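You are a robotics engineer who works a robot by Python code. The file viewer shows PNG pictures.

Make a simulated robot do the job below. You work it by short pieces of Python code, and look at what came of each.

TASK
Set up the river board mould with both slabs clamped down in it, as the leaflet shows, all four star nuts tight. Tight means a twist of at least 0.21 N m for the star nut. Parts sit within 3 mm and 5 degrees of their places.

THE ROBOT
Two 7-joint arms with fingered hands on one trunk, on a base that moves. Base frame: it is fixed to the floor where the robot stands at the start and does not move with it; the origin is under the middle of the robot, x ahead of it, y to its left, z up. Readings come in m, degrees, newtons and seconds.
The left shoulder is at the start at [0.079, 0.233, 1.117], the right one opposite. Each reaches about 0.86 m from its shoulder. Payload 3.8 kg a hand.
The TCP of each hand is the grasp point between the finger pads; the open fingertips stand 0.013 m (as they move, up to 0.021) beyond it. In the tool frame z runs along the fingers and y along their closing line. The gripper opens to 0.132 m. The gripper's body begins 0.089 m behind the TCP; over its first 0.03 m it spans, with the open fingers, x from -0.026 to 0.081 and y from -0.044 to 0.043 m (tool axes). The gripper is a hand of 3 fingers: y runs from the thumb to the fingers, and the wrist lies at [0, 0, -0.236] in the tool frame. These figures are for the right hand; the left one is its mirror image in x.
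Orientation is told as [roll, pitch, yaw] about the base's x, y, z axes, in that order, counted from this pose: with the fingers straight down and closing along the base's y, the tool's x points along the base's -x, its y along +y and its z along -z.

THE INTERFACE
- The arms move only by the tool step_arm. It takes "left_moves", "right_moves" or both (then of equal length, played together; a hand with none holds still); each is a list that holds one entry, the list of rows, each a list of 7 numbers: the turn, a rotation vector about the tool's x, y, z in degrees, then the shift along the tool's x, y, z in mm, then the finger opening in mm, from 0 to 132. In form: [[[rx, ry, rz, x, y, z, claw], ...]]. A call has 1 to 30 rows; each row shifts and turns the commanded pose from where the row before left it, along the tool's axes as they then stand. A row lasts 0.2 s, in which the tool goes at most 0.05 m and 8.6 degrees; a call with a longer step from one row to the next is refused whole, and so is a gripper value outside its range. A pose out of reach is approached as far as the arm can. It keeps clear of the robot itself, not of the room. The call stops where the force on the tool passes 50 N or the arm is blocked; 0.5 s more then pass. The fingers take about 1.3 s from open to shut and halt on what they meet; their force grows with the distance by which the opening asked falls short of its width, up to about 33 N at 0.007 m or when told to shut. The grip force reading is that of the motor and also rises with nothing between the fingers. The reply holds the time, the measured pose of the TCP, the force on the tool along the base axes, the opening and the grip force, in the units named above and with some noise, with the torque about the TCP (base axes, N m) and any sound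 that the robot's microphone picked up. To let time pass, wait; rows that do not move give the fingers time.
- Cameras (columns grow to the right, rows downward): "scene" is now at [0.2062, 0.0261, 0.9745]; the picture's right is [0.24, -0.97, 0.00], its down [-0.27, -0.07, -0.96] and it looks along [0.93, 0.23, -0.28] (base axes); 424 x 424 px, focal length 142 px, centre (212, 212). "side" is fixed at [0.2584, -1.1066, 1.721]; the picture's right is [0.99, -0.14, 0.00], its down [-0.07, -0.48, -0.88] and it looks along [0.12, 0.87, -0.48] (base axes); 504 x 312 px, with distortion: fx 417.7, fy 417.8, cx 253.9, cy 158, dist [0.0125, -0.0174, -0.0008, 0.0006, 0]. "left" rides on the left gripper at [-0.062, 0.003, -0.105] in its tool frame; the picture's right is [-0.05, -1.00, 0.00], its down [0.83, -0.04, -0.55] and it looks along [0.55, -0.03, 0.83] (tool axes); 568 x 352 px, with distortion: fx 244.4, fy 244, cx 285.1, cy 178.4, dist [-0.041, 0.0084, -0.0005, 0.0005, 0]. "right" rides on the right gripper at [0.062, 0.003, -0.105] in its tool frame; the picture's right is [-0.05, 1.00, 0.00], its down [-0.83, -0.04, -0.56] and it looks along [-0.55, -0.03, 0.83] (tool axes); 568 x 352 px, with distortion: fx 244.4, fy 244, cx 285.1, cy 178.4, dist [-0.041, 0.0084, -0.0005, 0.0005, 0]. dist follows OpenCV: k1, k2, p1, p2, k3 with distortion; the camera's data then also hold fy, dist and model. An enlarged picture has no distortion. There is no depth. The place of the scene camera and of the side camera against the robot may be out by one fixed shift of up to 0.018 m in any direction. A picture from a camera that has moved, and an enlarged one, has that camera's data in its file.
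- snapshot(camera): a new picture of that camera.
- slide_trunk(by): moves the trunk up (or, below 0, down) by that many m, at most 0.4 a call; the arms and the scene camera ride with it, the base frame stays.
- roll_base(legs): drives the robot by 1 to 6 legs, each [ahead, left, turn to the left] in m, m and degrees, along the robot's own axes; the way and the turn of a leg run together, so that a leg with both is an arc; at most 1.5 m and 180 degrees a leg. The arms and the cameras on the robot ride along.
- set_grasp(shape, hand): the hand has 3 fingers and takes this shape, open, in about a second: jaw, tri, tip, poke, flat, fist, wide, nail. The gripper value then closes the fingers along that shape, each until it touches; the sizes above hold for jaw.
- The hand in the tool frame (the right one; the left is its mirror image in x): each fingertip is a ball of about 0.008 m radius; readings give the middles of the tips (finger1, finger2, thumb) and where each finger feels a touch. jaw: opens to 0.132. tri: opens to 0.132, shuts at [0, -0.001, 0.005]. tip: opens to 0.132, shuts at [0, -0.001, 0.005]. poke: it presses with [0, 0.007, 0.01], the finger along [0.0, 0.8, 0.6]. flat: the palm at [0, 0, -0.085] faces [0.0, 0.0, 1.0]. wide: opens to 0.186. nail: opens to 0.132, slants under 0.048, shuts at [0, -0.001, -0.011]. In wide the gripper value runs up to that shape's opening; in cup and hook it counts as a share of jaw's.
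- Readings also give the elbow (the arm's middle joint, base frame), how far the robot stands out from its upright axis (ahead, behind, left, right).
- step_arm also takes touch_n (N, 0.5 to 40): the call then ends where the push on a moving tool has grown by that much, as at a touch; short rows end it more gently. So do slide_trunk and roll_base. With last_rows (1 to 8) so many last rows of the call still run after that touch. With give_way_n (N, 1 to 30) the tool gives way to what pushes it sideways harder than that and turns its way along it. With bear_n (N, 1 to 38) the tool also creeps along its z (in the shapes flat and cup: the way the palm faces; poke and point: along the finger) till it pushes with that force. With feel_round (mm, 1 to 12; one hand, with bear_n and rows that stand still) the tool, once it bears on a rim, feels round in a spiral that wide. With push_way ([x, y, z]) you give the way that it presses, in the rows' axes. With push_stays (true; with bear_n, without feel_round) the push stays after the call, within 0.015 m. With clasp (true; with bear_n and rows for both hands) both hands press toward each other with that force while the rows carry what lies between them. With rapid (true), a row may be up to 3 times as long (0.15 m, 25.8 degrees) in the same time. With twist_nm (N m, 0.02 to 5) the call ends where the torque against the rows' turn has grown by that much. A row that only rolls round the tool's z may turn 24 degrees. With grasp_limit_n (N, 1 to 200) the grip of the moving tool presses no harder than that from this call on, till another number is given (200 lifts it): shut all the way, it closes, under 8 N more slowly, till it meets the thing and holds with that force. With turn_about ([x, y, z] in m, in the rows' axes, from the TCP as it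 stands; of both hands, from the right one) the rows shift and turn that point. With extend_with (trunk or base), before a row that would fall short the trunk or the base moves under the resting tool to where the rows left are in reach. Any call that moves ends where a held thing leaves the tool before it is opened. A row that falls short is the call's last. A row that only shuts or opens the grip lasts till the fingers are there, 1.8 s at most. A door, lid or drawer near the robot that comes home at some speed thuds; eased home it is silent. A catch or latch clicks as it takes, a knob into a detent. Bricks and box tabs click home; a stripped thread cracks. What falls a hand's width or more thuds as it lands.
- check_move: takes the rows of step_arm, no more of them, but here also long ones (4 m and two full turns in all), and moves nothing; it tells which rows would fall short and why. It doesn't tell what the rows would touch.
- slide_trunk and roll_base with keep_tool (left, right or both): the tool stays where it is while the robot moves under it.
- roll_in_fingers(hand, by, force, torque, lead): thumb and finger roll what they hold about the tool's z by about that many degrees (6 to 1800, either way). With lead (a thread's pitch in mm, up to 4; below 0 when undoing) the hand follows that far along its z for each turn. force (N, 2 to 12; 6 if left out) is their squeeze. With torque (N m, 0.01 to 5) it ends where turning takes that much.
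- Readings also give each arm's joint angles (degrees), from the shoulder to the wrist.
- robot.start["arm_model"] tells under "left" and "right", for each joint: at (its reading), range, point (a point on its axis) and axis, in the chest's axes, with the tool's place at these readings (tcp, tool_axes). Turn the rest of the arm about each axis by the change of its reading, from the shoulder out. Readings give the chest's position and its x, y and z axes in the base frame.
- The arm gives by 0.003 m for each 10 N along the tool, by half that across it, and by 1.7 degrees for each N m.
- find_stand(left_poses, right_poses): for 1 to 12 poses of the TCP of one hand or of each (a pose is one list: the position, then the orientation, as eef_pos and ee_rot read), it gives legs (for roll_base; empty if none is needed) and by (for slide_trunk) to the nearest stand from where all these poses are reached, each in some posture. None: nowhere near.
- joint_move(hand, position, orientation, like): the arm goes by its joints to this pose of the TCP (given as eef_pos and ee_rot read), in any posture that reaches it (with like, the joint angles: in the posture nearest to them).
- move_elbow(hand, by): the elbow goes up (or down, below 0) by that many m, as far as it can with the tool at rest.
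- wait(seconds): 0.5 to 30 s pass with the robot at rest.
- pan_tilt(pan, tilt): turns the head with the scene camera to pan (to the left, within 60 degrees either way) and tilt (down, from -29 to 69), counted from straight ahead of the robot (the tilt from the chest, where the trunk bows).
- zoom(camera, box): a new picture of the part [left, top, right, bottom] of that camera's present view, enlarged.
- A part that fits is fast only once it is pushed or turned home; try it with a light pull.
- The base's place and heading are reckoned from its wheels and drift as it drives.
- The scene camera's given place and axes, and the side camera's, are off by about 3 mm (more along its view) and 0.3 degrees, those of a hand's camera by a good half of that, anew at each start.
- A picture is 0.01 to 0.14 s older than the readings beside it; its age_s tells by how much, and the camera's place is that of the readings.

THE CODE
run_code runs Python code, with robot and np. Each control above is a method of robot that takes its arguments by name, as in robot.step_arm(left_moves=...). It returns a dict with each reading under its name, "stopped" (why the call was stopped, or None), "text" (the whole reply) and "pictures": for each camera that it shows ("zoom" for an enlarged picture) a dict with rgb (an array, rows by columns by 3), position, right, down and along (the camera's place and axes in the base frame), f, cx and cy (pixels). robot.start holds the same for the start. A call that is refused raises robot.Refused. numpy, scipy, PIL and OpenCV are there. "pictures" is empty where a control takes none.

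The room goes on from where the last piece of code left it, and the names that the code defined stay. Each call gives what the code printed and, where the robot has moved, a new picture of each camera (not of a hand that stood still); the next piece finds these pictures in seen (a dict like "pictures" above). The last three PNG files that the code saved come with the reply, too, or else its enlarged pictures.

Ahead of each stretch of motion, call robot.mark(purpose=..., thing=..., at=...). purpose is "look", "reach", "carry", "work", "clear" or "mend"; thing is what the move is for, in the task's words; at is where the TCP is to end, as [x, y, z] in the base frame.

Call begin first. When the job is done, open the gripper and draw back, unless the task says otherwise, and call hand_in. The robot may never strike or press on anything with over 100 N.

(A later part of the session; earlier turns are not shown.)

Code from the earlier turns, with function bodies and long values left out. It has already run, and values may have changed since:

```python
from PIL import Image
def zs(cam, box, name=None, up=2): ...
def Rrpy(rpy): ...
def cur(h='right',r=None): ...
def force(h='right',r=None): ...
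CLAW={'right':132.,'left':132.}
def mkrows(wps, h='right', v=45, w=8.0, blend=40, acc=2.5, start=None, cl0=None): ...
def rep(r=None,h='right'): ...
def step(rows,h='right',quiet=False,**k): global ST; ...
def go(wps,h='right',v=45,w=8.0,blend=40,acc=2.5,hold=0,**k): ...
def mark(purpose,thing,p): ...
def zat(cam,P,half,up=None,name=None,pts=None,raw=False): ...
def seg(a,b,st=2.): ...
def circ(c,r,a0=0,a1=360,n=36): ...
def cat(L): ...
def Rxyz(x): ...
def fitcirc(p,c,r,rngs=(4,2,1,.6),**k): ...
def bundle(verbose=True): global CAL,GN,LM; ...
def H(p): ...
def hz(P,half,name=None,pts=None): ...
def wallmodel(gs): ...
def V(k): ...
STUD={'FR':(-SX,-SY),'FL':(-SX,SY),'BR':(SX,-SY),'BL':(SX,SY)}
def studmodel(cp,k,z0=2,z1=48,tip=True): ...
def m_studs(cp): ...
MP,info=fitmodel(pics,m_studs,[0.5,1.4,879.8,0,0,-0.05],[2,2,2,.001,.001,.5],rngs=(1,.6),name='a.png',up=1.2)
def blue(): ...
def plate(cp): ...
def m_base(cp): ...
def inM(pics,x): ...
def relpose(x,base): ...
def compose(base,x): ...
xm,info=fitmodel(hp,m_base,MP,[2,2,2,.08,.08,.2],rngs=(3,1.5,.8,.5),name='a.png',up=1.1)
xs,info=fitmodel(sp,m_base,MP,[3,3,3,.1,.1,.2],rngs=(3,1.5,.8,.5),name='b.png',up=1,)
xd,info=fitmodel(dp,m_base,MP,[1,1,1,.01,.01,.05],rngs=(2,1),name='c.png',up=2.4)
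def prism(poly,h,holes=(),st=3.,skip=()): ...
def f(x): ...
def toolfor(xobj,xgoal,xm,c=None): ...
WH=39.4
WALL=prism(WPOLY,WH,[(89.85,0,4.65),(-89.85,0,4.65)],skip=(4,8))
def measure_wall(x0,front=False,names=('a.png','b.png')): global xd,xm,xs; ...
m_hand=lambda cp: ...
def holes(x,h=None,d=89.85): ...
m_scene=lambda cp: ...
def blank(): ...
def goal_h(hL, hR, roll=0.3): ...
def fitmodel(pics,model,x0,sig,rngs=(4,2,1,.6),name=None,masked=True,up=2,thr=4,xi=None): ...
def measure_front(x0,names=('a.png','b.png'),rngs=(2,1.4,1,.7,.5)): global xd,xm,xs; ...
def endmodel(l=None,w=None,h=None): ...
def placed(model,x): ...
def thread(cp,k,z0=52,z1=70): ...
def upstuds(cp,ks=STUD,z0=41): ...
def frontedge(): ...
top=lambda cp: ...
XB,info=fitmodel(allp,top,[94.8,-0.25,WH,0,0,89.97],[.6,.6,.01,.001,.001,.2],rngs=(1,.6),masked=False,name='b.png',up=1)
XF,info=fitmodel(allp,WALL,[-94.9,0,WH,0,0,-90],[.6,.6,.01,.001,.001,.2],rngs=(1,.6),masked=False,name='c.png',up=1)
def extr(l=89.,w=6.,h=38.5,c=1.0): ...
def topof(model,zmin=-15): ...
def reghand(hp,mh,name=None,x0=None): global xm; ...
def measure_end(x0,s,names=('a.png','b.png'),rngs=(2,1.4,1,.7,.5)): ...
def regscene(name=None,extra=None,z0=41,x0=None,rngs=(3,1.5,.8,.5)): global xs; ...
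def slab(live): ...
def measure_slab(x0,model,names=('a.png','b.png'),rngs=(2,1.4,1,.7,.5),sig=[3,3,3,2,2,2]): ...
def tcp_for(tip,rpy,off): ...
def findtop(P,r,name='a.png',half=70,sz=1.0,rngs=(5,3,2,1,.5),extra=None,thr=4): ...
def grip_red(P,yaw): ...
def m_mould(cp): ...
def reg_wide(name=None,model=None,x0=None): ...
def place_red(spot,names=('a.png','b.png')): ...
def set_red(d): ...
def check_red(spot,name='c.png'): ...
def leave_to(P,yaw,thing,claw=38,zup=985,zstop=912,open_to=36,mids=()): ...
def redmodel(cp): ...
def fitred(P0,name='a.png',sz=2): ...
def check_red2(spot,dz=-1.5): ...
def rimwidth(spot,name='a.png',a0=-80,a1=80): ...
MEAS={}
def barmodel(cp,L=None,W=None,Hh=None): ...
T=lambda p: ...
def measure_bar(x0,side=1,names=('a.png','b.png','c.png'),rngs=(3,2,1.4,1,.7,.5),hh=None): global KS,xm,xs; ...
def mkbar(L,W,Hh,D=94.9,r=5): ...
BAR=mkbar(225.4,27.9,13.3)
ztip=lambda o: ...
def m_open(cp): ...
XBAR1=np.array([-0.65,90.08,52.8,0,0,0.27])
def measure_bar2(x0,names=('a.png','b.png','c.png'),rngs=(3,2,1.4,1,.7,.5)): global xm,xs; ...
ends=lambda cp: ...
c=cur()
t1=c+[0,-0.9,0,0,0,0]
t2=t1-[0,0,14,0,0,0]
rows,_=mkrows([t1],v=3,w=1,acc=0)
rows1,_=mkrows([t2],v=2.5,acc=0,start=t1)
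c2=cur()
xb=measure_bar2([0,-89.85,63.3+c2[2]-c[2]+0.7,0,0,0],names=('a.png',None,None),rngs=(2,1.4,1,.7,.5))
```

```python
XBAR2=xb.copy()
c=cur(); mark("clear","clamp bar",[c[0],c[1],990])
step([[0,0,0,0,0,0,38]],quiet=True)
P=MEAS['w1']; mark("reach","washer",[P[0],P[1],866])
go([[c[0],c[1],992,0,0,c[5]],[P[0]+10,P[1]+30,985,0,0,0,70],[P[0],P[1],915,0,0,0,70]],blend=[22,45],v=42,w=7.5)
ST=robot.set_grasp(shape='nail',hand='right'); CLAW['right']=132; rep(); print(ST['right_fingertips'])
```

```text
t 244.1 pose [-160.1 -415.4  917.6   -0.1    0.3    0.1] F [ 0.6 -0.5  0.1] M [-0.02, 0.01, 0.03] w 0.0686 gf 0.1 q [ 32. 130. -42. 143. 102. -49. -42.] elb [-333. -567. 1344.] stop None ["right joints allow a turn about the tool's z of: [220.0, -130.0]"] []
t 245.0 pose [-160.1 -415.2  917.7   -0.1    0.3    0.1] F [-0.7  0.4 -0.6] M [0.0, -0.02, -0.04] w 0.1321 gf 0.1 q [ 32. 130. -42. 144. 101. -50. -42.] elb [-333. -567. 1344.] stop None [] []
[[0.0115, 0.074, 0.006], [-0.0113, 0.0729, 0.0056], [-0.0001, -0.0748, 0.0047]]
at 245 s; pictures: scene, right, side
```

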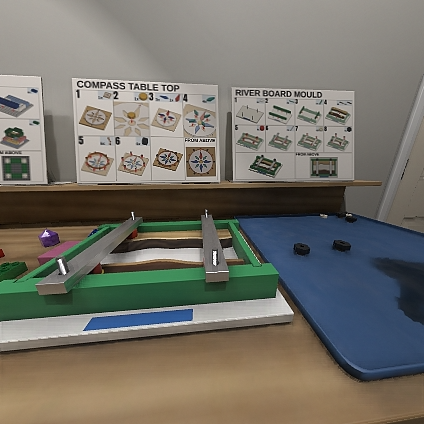

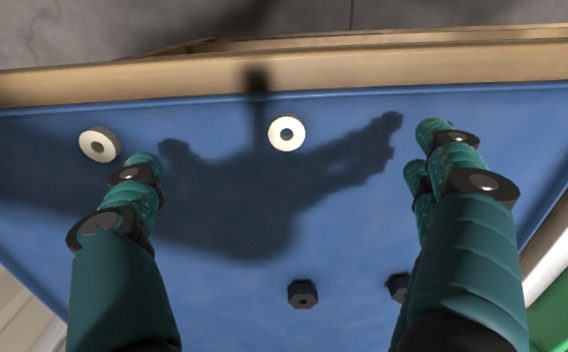

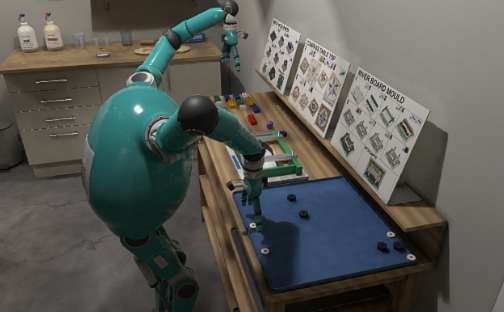

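```python
go([[P[0]+.5,P[1],886,0,0,0,34]],v=10,acc=1,hold=1); print(ST['right_fingertips'])
WASH=lambda cp: cat([circ([0,0,0],12,n=48),circ([0,0,0],4.5,n=24)])
q=hz(P,75)
xw,info=fitmodel([q],WASH,list(P)+[0,0,0],[4,4,1,1e-3,1e-3,1e-3],rngs=(4,3,2,1,.5),name='a.png',up=1.5); print(xw.round(2),info)
c=cur(); zat('side',c[:3]+[0,0,20],32,name='b.png');
q=zs('right',[100,70,470,300]); Image.fromarray(q['rgb']).resize((1136,704)).save('c.png')
```

```text
t 246.9 pose [-157.7 -414.9  884.7   -0.2    0.    -0.2] F [0.1 0.2 0.4] M [-0.02, 0.02, 0.01] w 0.0481 gf 0.0 q [ 28. 123. -41. 142.  92. -50. -36.] elb [-315. -582. 1315.] stop None ["right joints allow a turn about the tool's z of: [210.0, -130.0]"] []
[[0.0117, 0.0267, -0.0105], [-0.012, 0.0266, -0.0101], [-0.0002, -0.0332, -0.0088]]
[-158.98 -413.76  870.62   -0.     -0.      0.  ] (69, 1.0, 0.16)
at 247 s; pictures: scene, right, side, a.png, b.png, c.png
```

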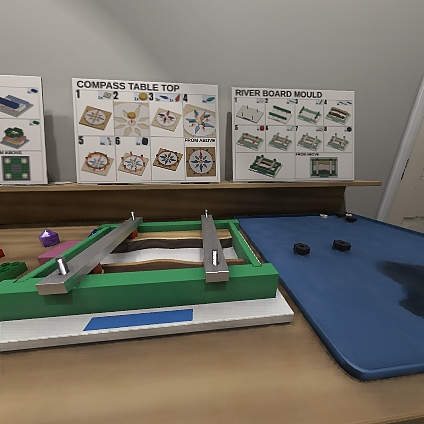

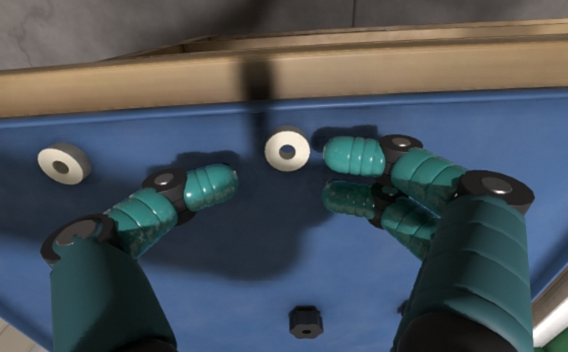

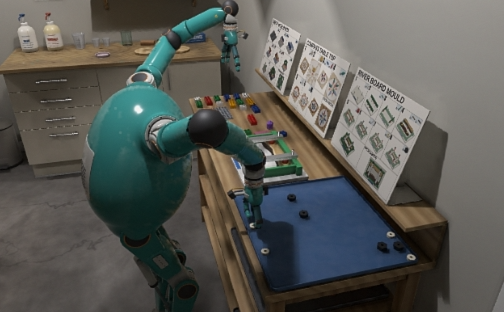

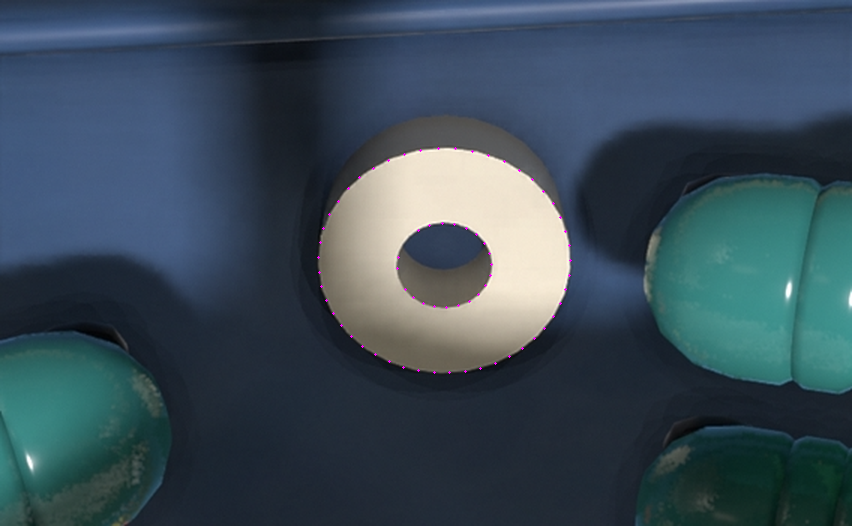

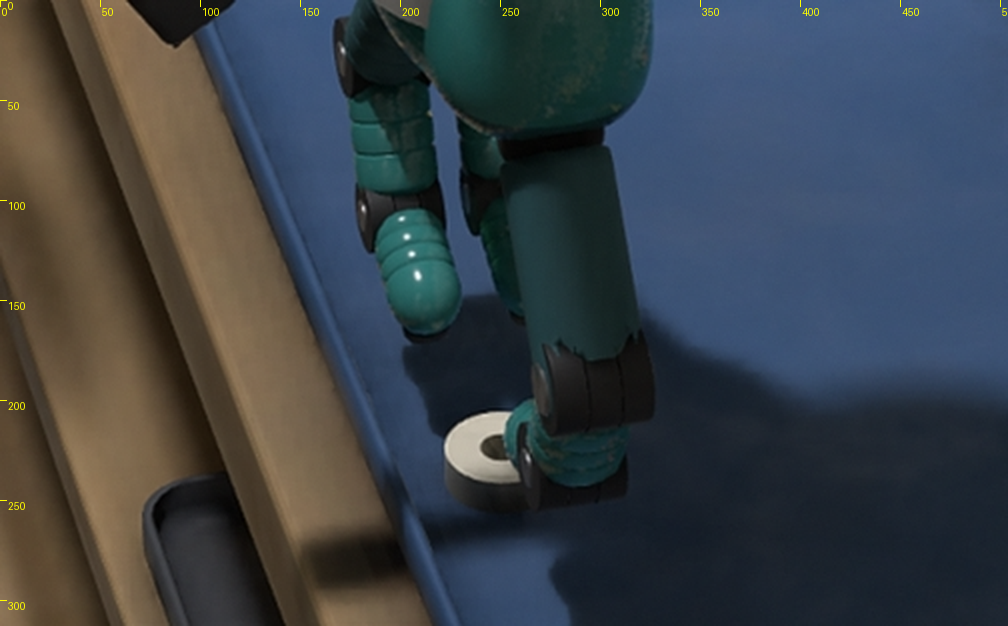

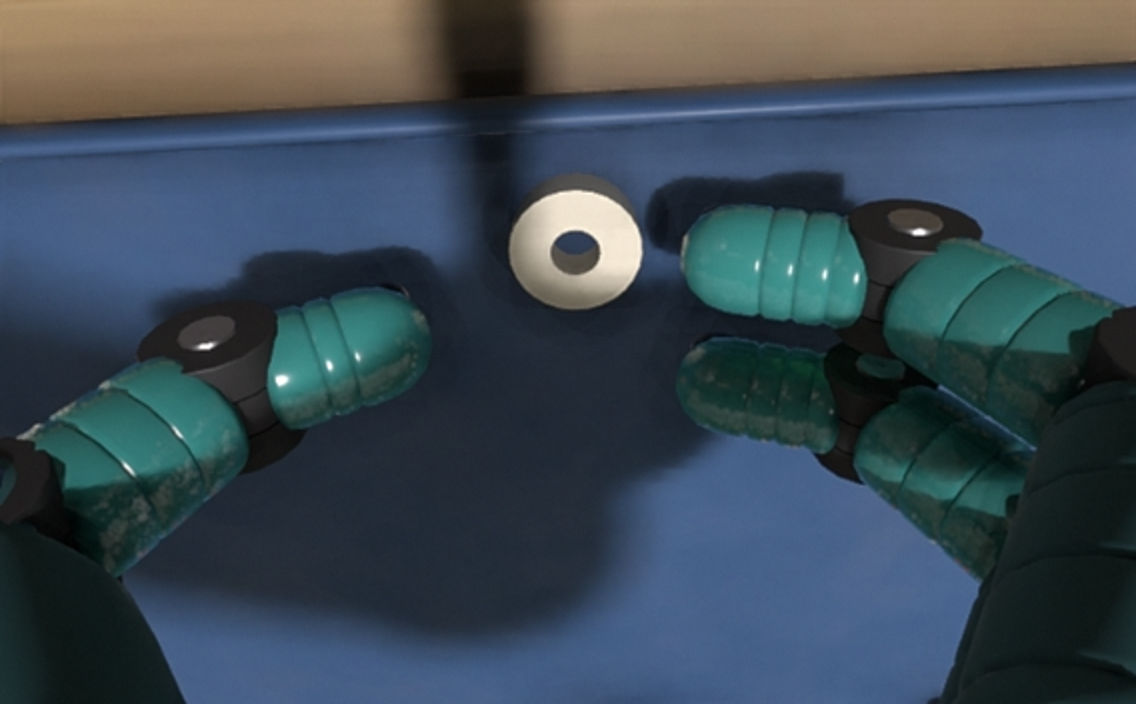

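```python
def pinch_flat(Pw,yaw,o=34,z0=866.5,lim=5,dy=2.0):
    t=np.r_[Pw[:2],z0]+Rrpy([0,0,yaw])@[0,dy,0]
    rows,_=mkrows([[*t,0,0,yaw,o]],v=8,acc=1); step(rows,quiet=True); print(cur().round(1),ST['right_fingertips'])
    step([[0,0,0,0,0,0,o]]*3,bear_n=3); print(ST['right_fingertips'])
pinch_flat(xw,0)
c=cur(); q=hz(xw[:3],110,'a.png'); zat('side',c[:3]+[0,0,15],25,name='b.png');
```

```text
[-158.7 -412.1  865.7   -0.2    0.    -0.2] [[0.0114, 0.025, -0.0108], [-0.0126, 0.0255, -0.0107], [-0.0004, -0.0259, -0.0125]]
t 249.2 pose [-156.5 -412.5  861.9   -0.1    0.    -0.2] F [ 0.4  0.4 -0.2] M [0.02, 0.01, -0.03] w 0.0337 gf 0.0 q [ 26. 118. -41. 142.  86. -51. -32.] elb [-305. -587. 1292.] stop None ["right joints allow a turn about the tool's z of: [200.0, -140.0]"] []
[[0.0114, 0.025, -0.0108], [-0.0126, 0.0255, -0.0107], [-0.0004, -0.0259, -0.0125]]
at 249 s; pictures: scene, right, side, a.png, b.png
```

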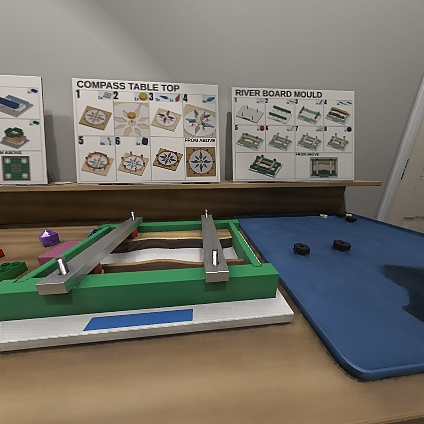

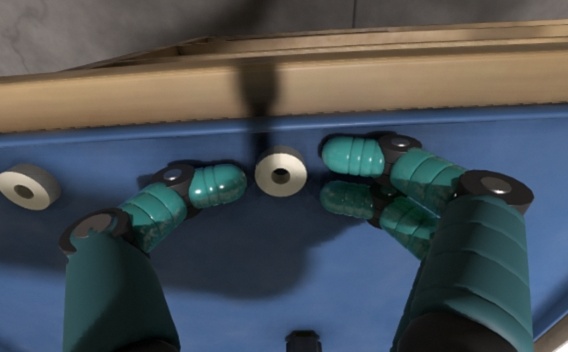

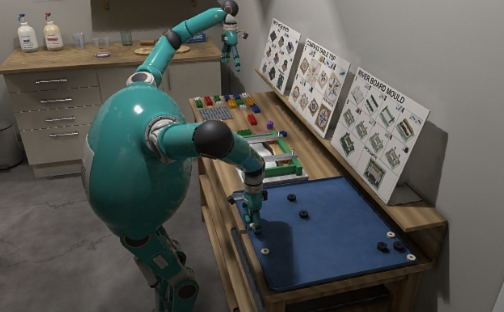

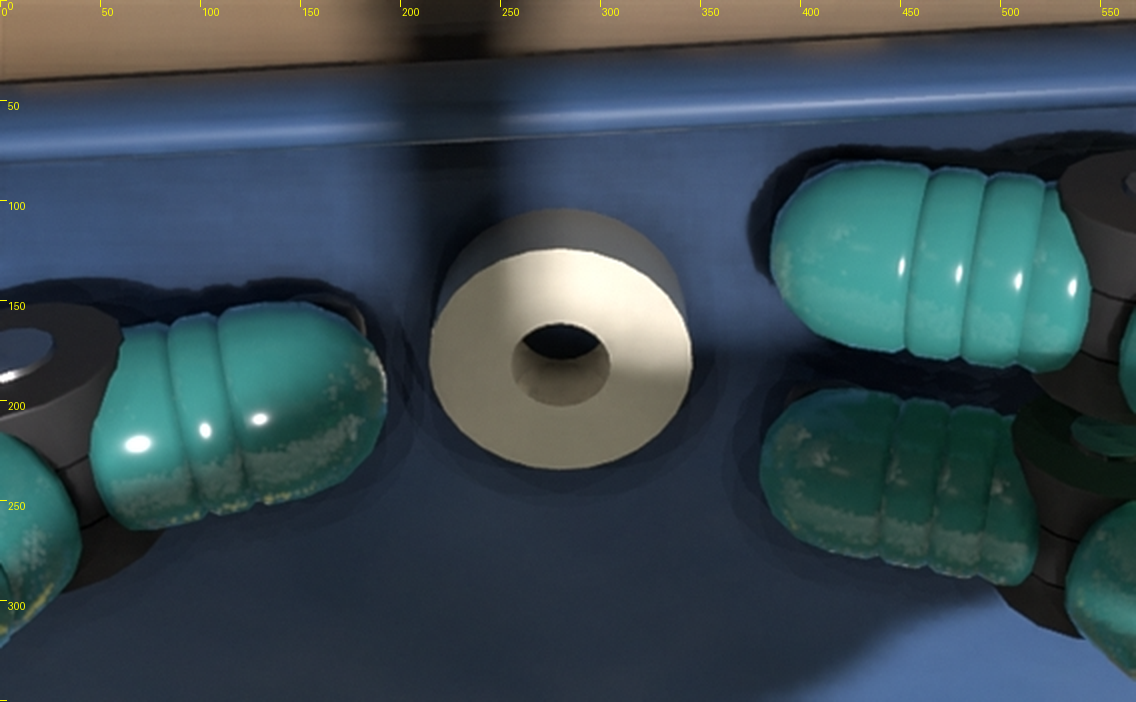

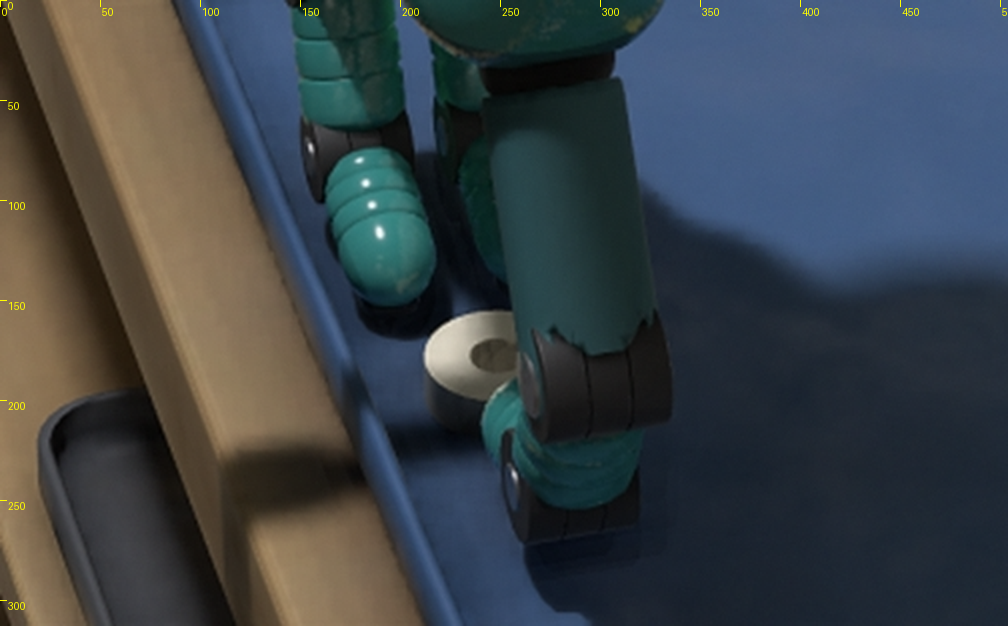

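```python
step([[0,0,0,0,0,0,34]]*3,bear_n=3); print(ST['right_fingertips'])
if force()[2]<1.5:
    step([[0,0,0,0,0,0,34]]*3,bear_n=3)
step([[0,0,0,0,0,0,0]],bear_n=3,grasp_limit_n=5); print(ST['right_fingertips'])
c=cur(); q=hz(xw[:3],110,'a.png'); zat('side',c[:3]+[0,0,15],25,name='b.png');
```

```text
t 250.0 pose [-157.  -412.4  860.8   -0.2    0.    -0.2] F [0.8 0.6 1.1] M [0.01, 0.0, -0.02] w 0.0337 gf 0.0 q [ 26. 118. -41. 142.  85. -51. -32.] elb [-302. -590. 1285.] stop None ["right joints allow a turn about the tool's z of: [200.0, -140.0]"] [('right_touch', [[0.0119, 0.0209, -0.0033], [-0.0106, 0.02, -0.0028], None])]
[[0.0114, 0.025, -0.0108], [-0.0126, 0.0255, -0.0107], [-0.0004, -0.0259, -0.0125]]
t 250.8 pose [-157.  -411.9  860.8   -0.1    0.    -0.2] F [0.4 0.6 4. ] M [0.05, 0.04, 0.03] w 0.034 gf 0.0 q [ 26. 118. -41. 142.  85. -51. -32.] elb [-302. -590. 1285.] stop None ["right joints allow a turn about the tool's z of: [200.0, -140.0]"] [('right_touch', [[0.0124, 0.0198, -0.0029], [-0.0114, 0.0194, -0.0031], None])]
t 251.7 pose [-156.5 -411.4  860.4   -0.2    0.    -0.2] F [-0.4 -0.4  2.4] M [-0.03, 0.01, -0.01] w 0.02 gf 0.1 q [ 26. 118. -41. 142.  85. -51. -31.] elb [-305. -593. 1286.] stop None ["right joints allow a turn about the tool's z of: [200.0, -140.0]"] [('right_touch', [[0.0093, 0.01, -0.008], [-0.0089, 0.0097, -0.0088], [0.0, -0.0161, -0.0045]])]
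[[0.0117, 0.016, -0.0106], [-0.0114, 0.0157, -0.011], [-0.0003, -0.0189, -0.0122]]
at 252 s; pictures: scene, right, side, a.png, b.png
```

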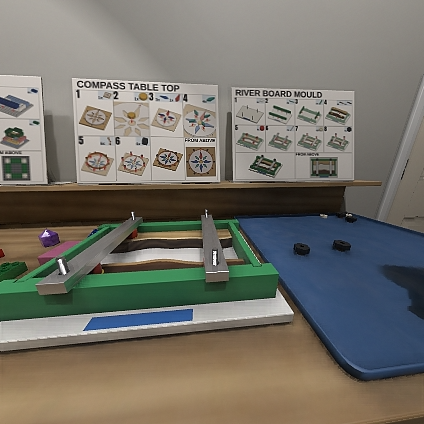

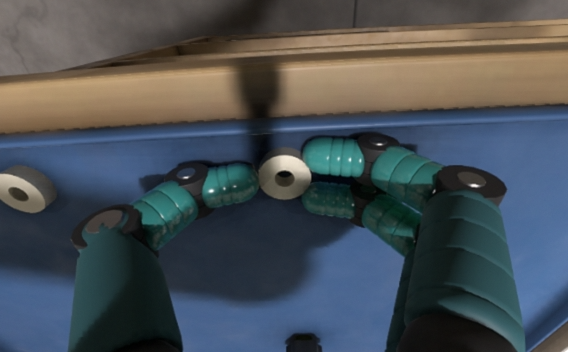

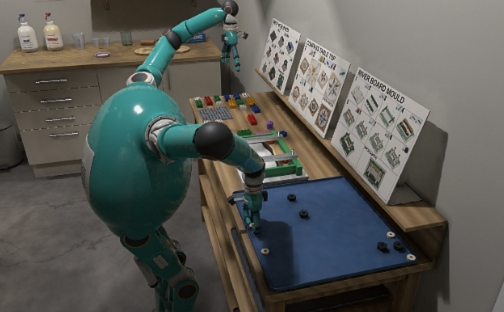

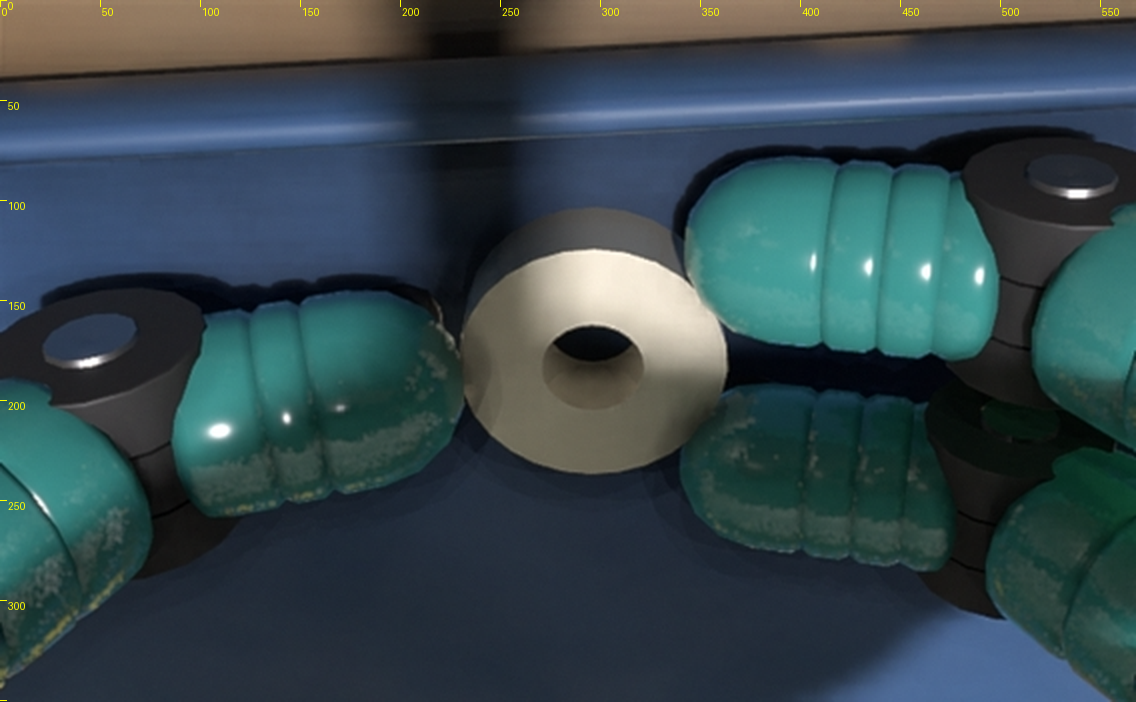

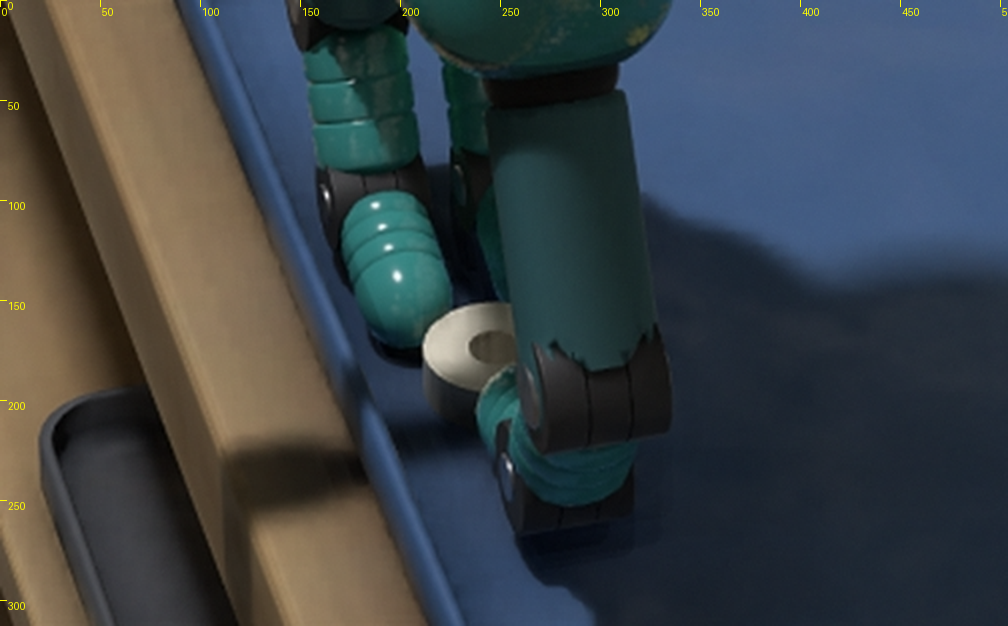

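```python
mark("carry","washer",[95.5,91.5,932])
step([[0,0,0,0,0,0,0]]*2+[[0,0,0,0,0,-5,0]]+[[0,0,0,0,0,-8,0]]*2); print(ST['right_fingertips'])
def washmodel(cp):
    a=np.degrees(np.arctan2(cp[1],cp[0]))
    return cat([circ([0,0,0],12,n=48),circ([0,0,0],4.5,n=24),circ([0,0,-WT],12,a-70,a+70,n=24),circ([0,0,-WT],4.5,a+130,a+230,n=10)])
WT=7.5
def held_washer(name='a.png',guess=(0,0.5,-10.3)):
    c=cur(); Rm=Rrpy(c[3:]); P0=c[:3]+Rm@np.array(guess); q=hz(P0,60)
    x,info=fitmodel([q],washmodel,[*P0,0,0,0],[2,2,1.5,4,4,1e-3],rngs=(2.5,1.5,1,.5,.3),name=name,up=1.5); print('washer',x.round(2),info,'in tool',(Rm.T@(x[:3]-c[:3])).round(2)); return x,info
xw,info=held_washer()
```

```text
t 253.2 pose [-157.6 -413.7  880.9    0.2   -0.1   -0.1] F [ 0.   0.1 -0.2] M [0.01, 0.02, 0.02] w 0.0148 gf 5.0 q [ 28. 122. -41. 143.  91. -49. -35.] elb [-311. -586. 1310.] stop None ["right joints allow a turn about the tool's z of: [200.0, -130.0]"] [('right_touch', [[0.0079, 0.0091, -0.008], [-0.0076, 0.0091, -0.0067], [0.0004, -0.0105, -0.0109]])]
[[0.0117, 0.0153, -0.0111], [-0.0125, 0.0142, -0.0112], [0.0, -0.0174, -0.0112]]
washer [-158.84 -414.41  891.67   -1.08    1.24    0.  ] (78, 0.92, 0.45) in tool [  1.22  -0.68 -10.77]
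at 253 s; pictures: scene, right, side, a.png
```

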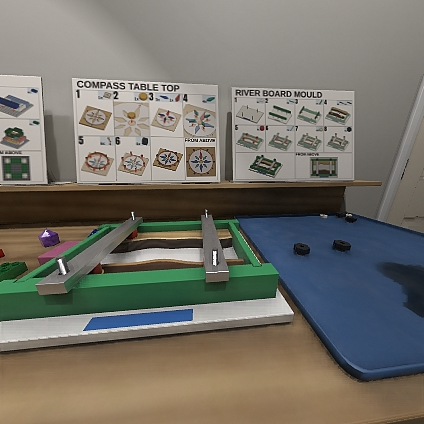

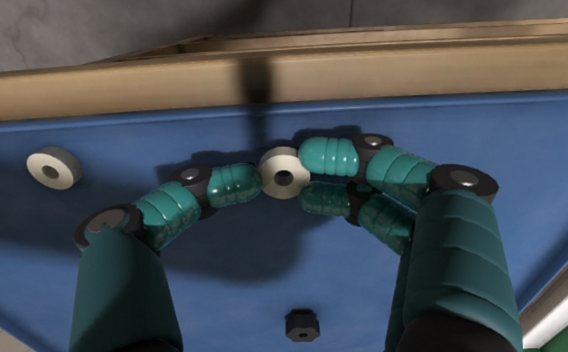

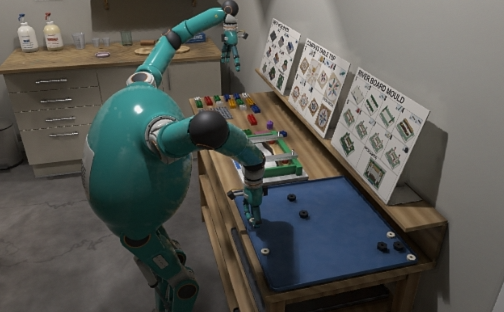

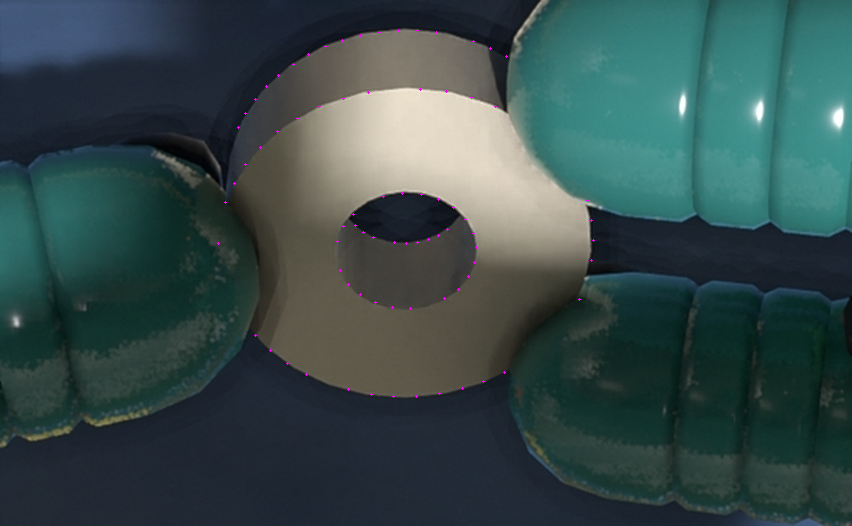

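```python
go([[-150,-400,985,0,0,0],[90,75,992,0,0,0],[96.5,92,975],[None,None,960]],v=40,w=7.5,blend=[45,30,8])
def barloc(cp,k,L=60):
    x=XBAR1 if k[1]=='L' else XBAR2
    P,T=placed(BAR,np.r_[x[0],x[1],52.8,0,0,x[5]])(cp); m=np.abs(P[:,0]-STUD[k][0])<L
    return P[m],T[m]
def stud_up(cp,k,z0=54,z1=70,tip=True): return thread(cp,k,z0,z1)+(studmodel(cp,k,50,50) if tip else [])
c=cur(); k='BL'; Ps=compose(MP,np.array([*STUD[k],70,0,0,0]))[:3]
hz(Ps,100,'a.png'); zat('scene',Ps+[0,0,8],20,name='b.png'); zat('side',Ps+[0,0,8],20,name='c.png');
```

```text
t 257.9 pose [ 95.1  94.3 959.4  -0.1   0.    0.3] F [-0.4 -0.5 -0.5] M [-0.01, 0.03, 0.02] w 0.0146 gf 4.4 q [108.   6. -66.  30.  84. -94. -35.] elb [ -99. -135. 1181.] stop None ["right joints allow a turn about the tool's z of: [200.0, -130.0]"] [('right_touch', [[0.008, 0.0095, -0.0088], [-0.0078, 0.0092, -0.0079], [0.0003, -0.0114, -0.0111]])]
at 258 s; pictures: scene, right, side, a.png, b.png, c.png
```

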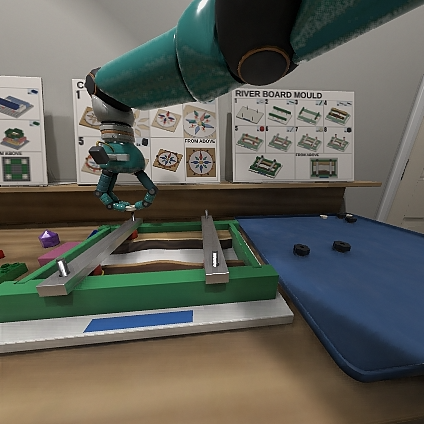

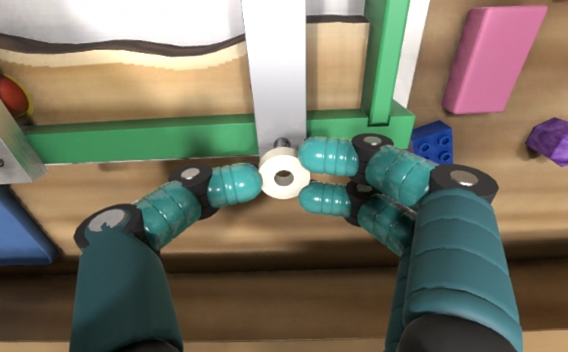

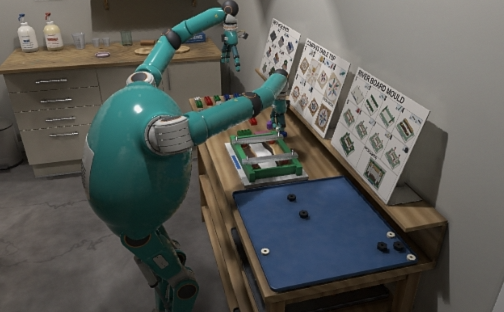

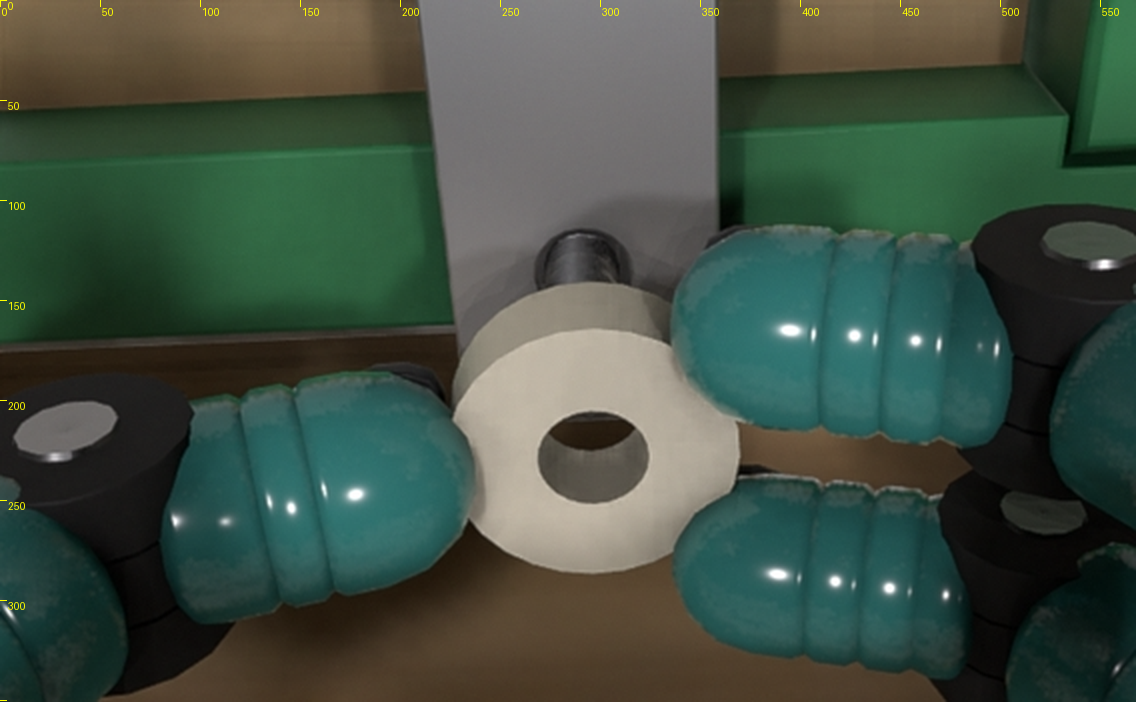

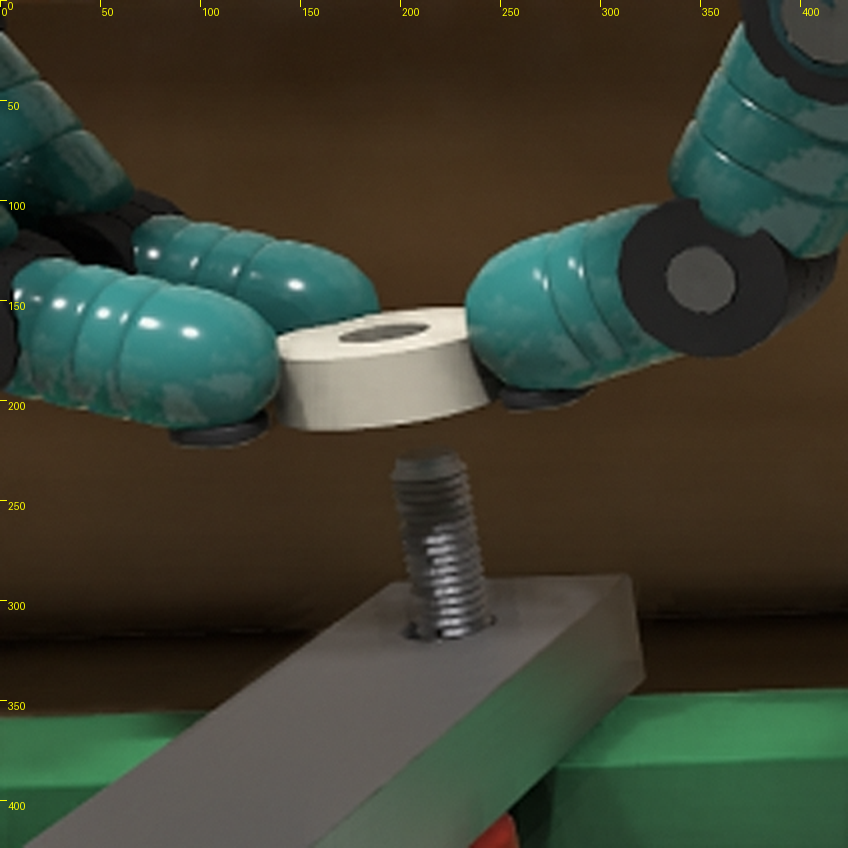

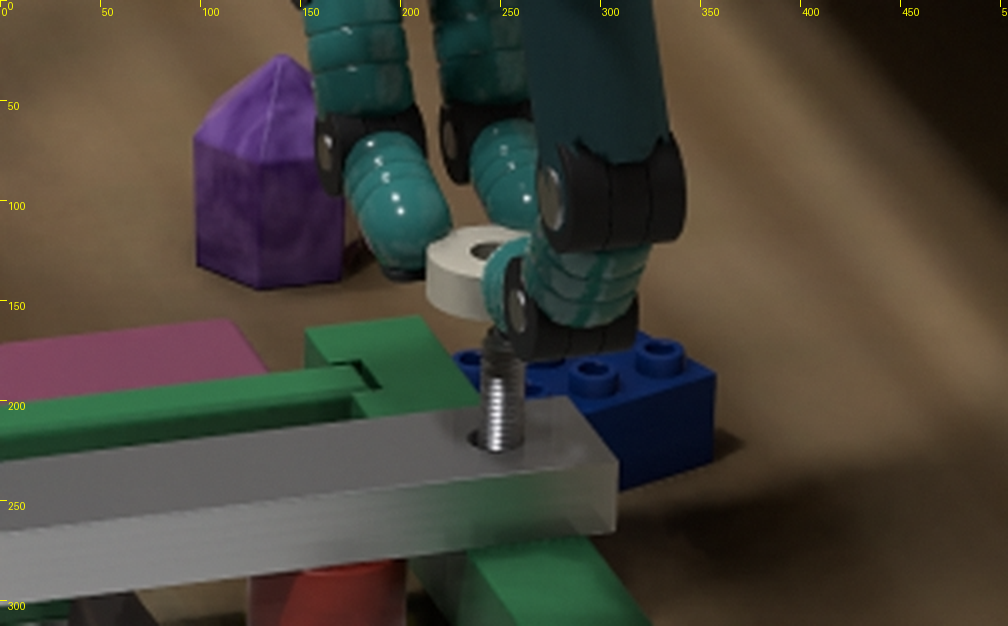

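```python
def washmodel(cp):
    a=np.degrees(np.arctan2(cp[1],cp[0])); n=np.array([-np.sin(np.radians(a)),np.cos(np.radians(a))]); el=np.degrees(np.arctan2(cp[2],np.hypot(cp[0],cp[1])))
    L=[circ([0,0,0],12,n=48),circ([0,0,-WT],12,a-80,a+80,n=28)]+[seg([*(s*12*n),-1],[*(s*12*n),-WT+1],.7) for s in(-1,1)]
    if el>5: L.append(circ([0,0,0],4.5,n=24))
    if el>45: L.append(circ([0,0,-WT],4.5,a+140,a+220,n=8))
    return cat(L)
BARS={'L':None,'R':None}
def m_built(cp):
    L=[]
    for XW in (XB,XF):
        P,T=topof(placed(WALL,XW),WH-1)(cp); m=np.abs(np.abs(P[:,1])-89.85)>22; L.append((P[m],T[m]))
    for x in (XBAR1,XBAR2): L.append(topof(placed(BAR,np.r_[x[0],x[1],52.8,0,0,x[5]]),52)(cp))
    return cat(L+plate(cp)+blue())
def over_stud(k,model,x0,names=('a.png','b.png'),rngs=(3,2,1.4,1,.7,.5),z0=54,sig=(2,2,2,3,3,1e-3),usecams=('hand','scene','side'),hh=65,z1=68):
    Ps=compose(MP,np.array([*STUD[k],70,0,0,0]))[:3]; Pw=compose(MP,np.array(x0,float))[:3]; allp=[]; shown=[]
    if 'hand' in usecams:
        reg_wide(names[1],m_built); allp+=inM([hz(Pw,hh)],xm)
    for cam,xc,half in (('scene',xs,34 if k[0]=='F' else 19),('side',xd,20)):
        if cam not in usecams: continue
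        q=zat(cam,(Ps+Pw)/2-[0,0,6],half)
        xl,info=fitmodel([q],lambda cp: cat(stud_up(cp,k,z0,z1,tip=cam=='scene')),xc,[.6,.6,.4,1e-3,1e-3,1e-3],rngs=(1.5,1,.6),masked=False); print(cam,(xl-xc)[:3].round(2),info)
        allp+=inM([q],xl)
    x,info=fitmodel(allp,model,x0,list(sig),rngs=rngs,name=names[0],up=1.2); d=np.r_[np.array(STUD[k])-x[:2]]
    print('part',x.round(2),info,'to go',d.round(2)); return x,d
xw,_=held_washer(None,guess=(1.2,-.7,-10.8)); x0=relpose(xw,MP+[0.5,0.7,1,0,0,0]); x0[3:]=0
xw,d=over_stud('BL',washmodel,x0)
```

```text
washer [ 94.04  93.73 970.16  -1.74   1.65   0.  ] (79, 0.92, 0.43) in tool [  1.05  -0.6  -10.76]
hand [1.04 0.64 1.32 0.01 0.02 0.07] (338, 0.75, 0.42)
scene [ 0.   -0.15 -0.07] (18, 0.83, 0.4)
side [ 0.25 -0.09  0.  ] (7, 1.0, 0.08)
part [92.78 91.54 88.61 -1.51  0.76  0.  ] (168, 0.73, 0.65) to go [ 2.17 -1.69]
at 258 s; pictures: b.png, a.png
```

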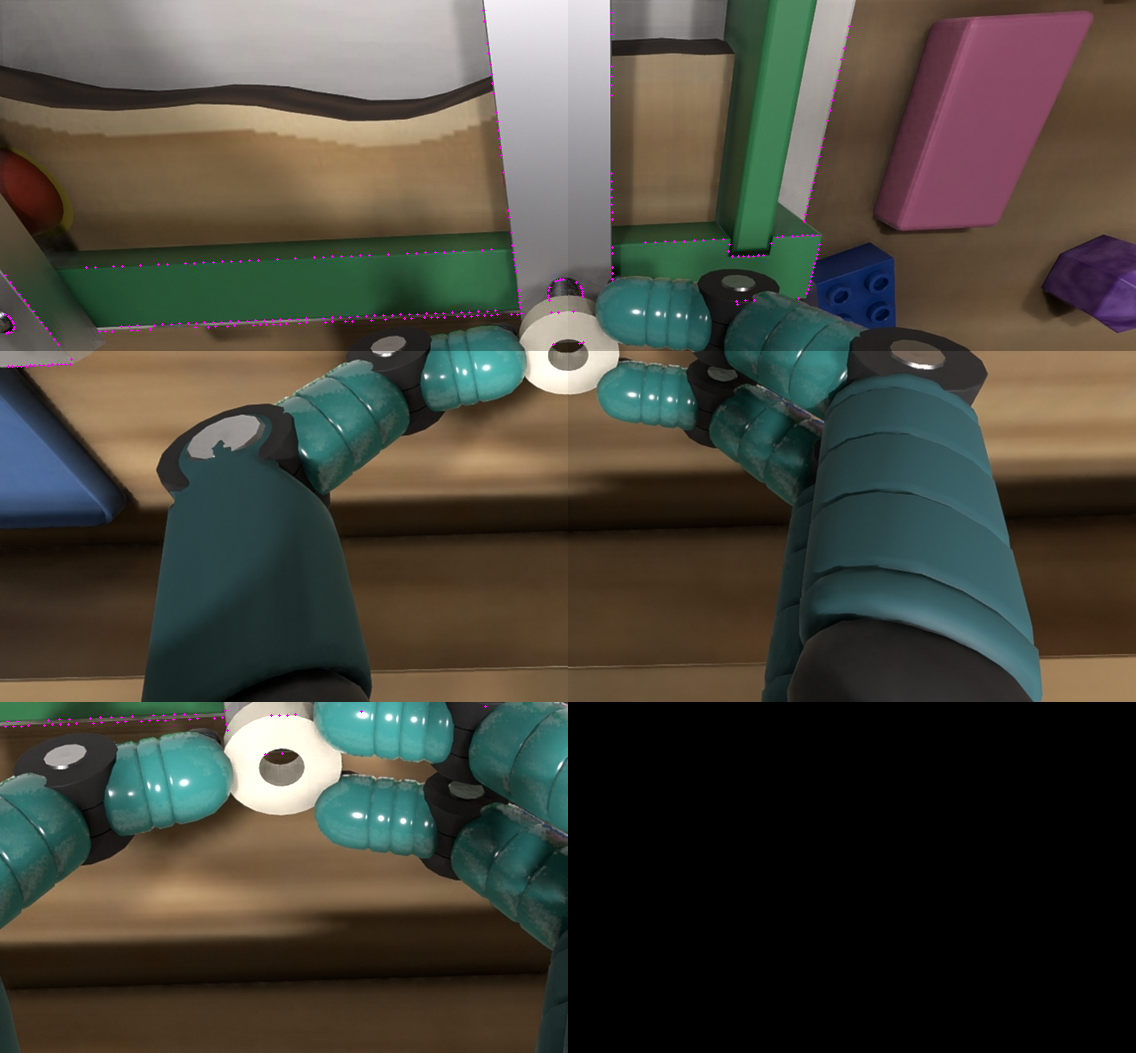

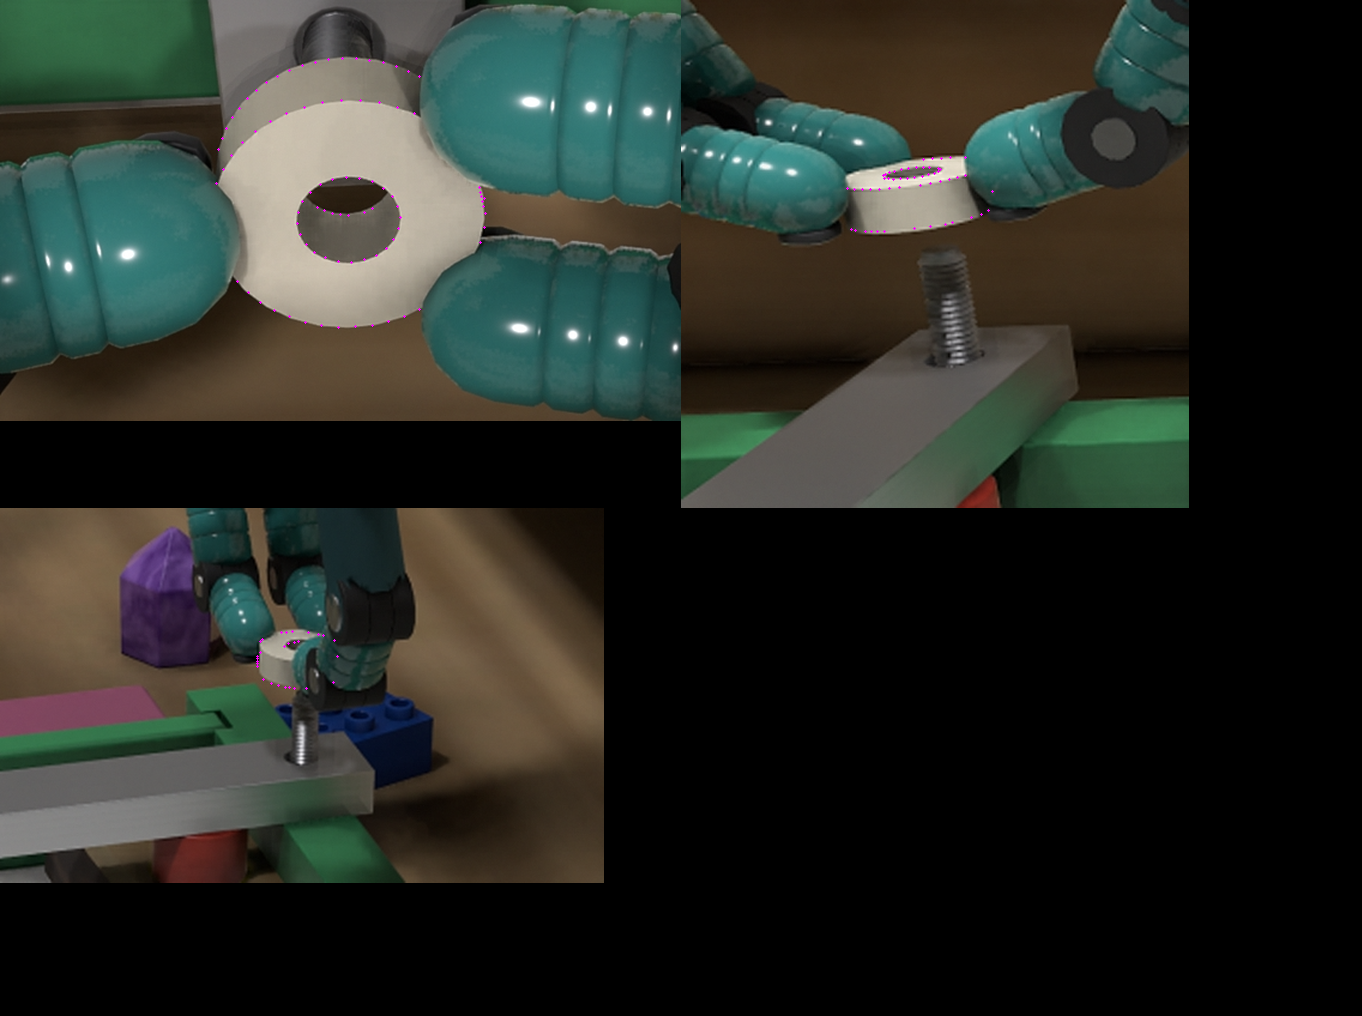

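```python
c=cur(); t1=c+[d[0],d[1],83.6-xw[2],0,0,0]
rows,_=mkrows([t1],v=2.5,acc=0); step(rows)
xw,d=over_stud('BL',washmodel,[*STUD['BL'],83.6,xw[3],xw[4],0],names=('a.png',None),rngs=(2,1.4,1,.7,.5),z1=66)
```

```text
t 258.8 pose [ 97.   91.3 954.8   0.    0.    0.3] F [ 1.  -0.6 -0.1] M [0.04, -0.02, 0.0] w 0.0146 gf 5.2 q [108.   6. -66.  30.  83. -93. -35.] elb [ -96. -137. 1177.] stop None ["right joints allow a turn about the tool's z of: [200.0, -130.0]"] [('right_touch', [[0.0086, 0.0097, -0.0081], [-0.0086, 0.0094, -0.0079], [-0.0007, -0.0112, -0.0112]])]
hand [0.48 0.03 1.22 0.01 0.02 0.12] (316, 0.77, 0.4)
scene [-0.06 -0.05 -0.13] (15, 0.6, 0.48)
side [ 0.25 -0.09  0.  ] (8, 0.88, 0.64)
part [95.45 89.06 83.9  -1.86  0.5   0.  ] (168, 0.7, 0.63) to go [-0.5   0.79]
at 259 s; pictures: scene, right, side, a.png
```

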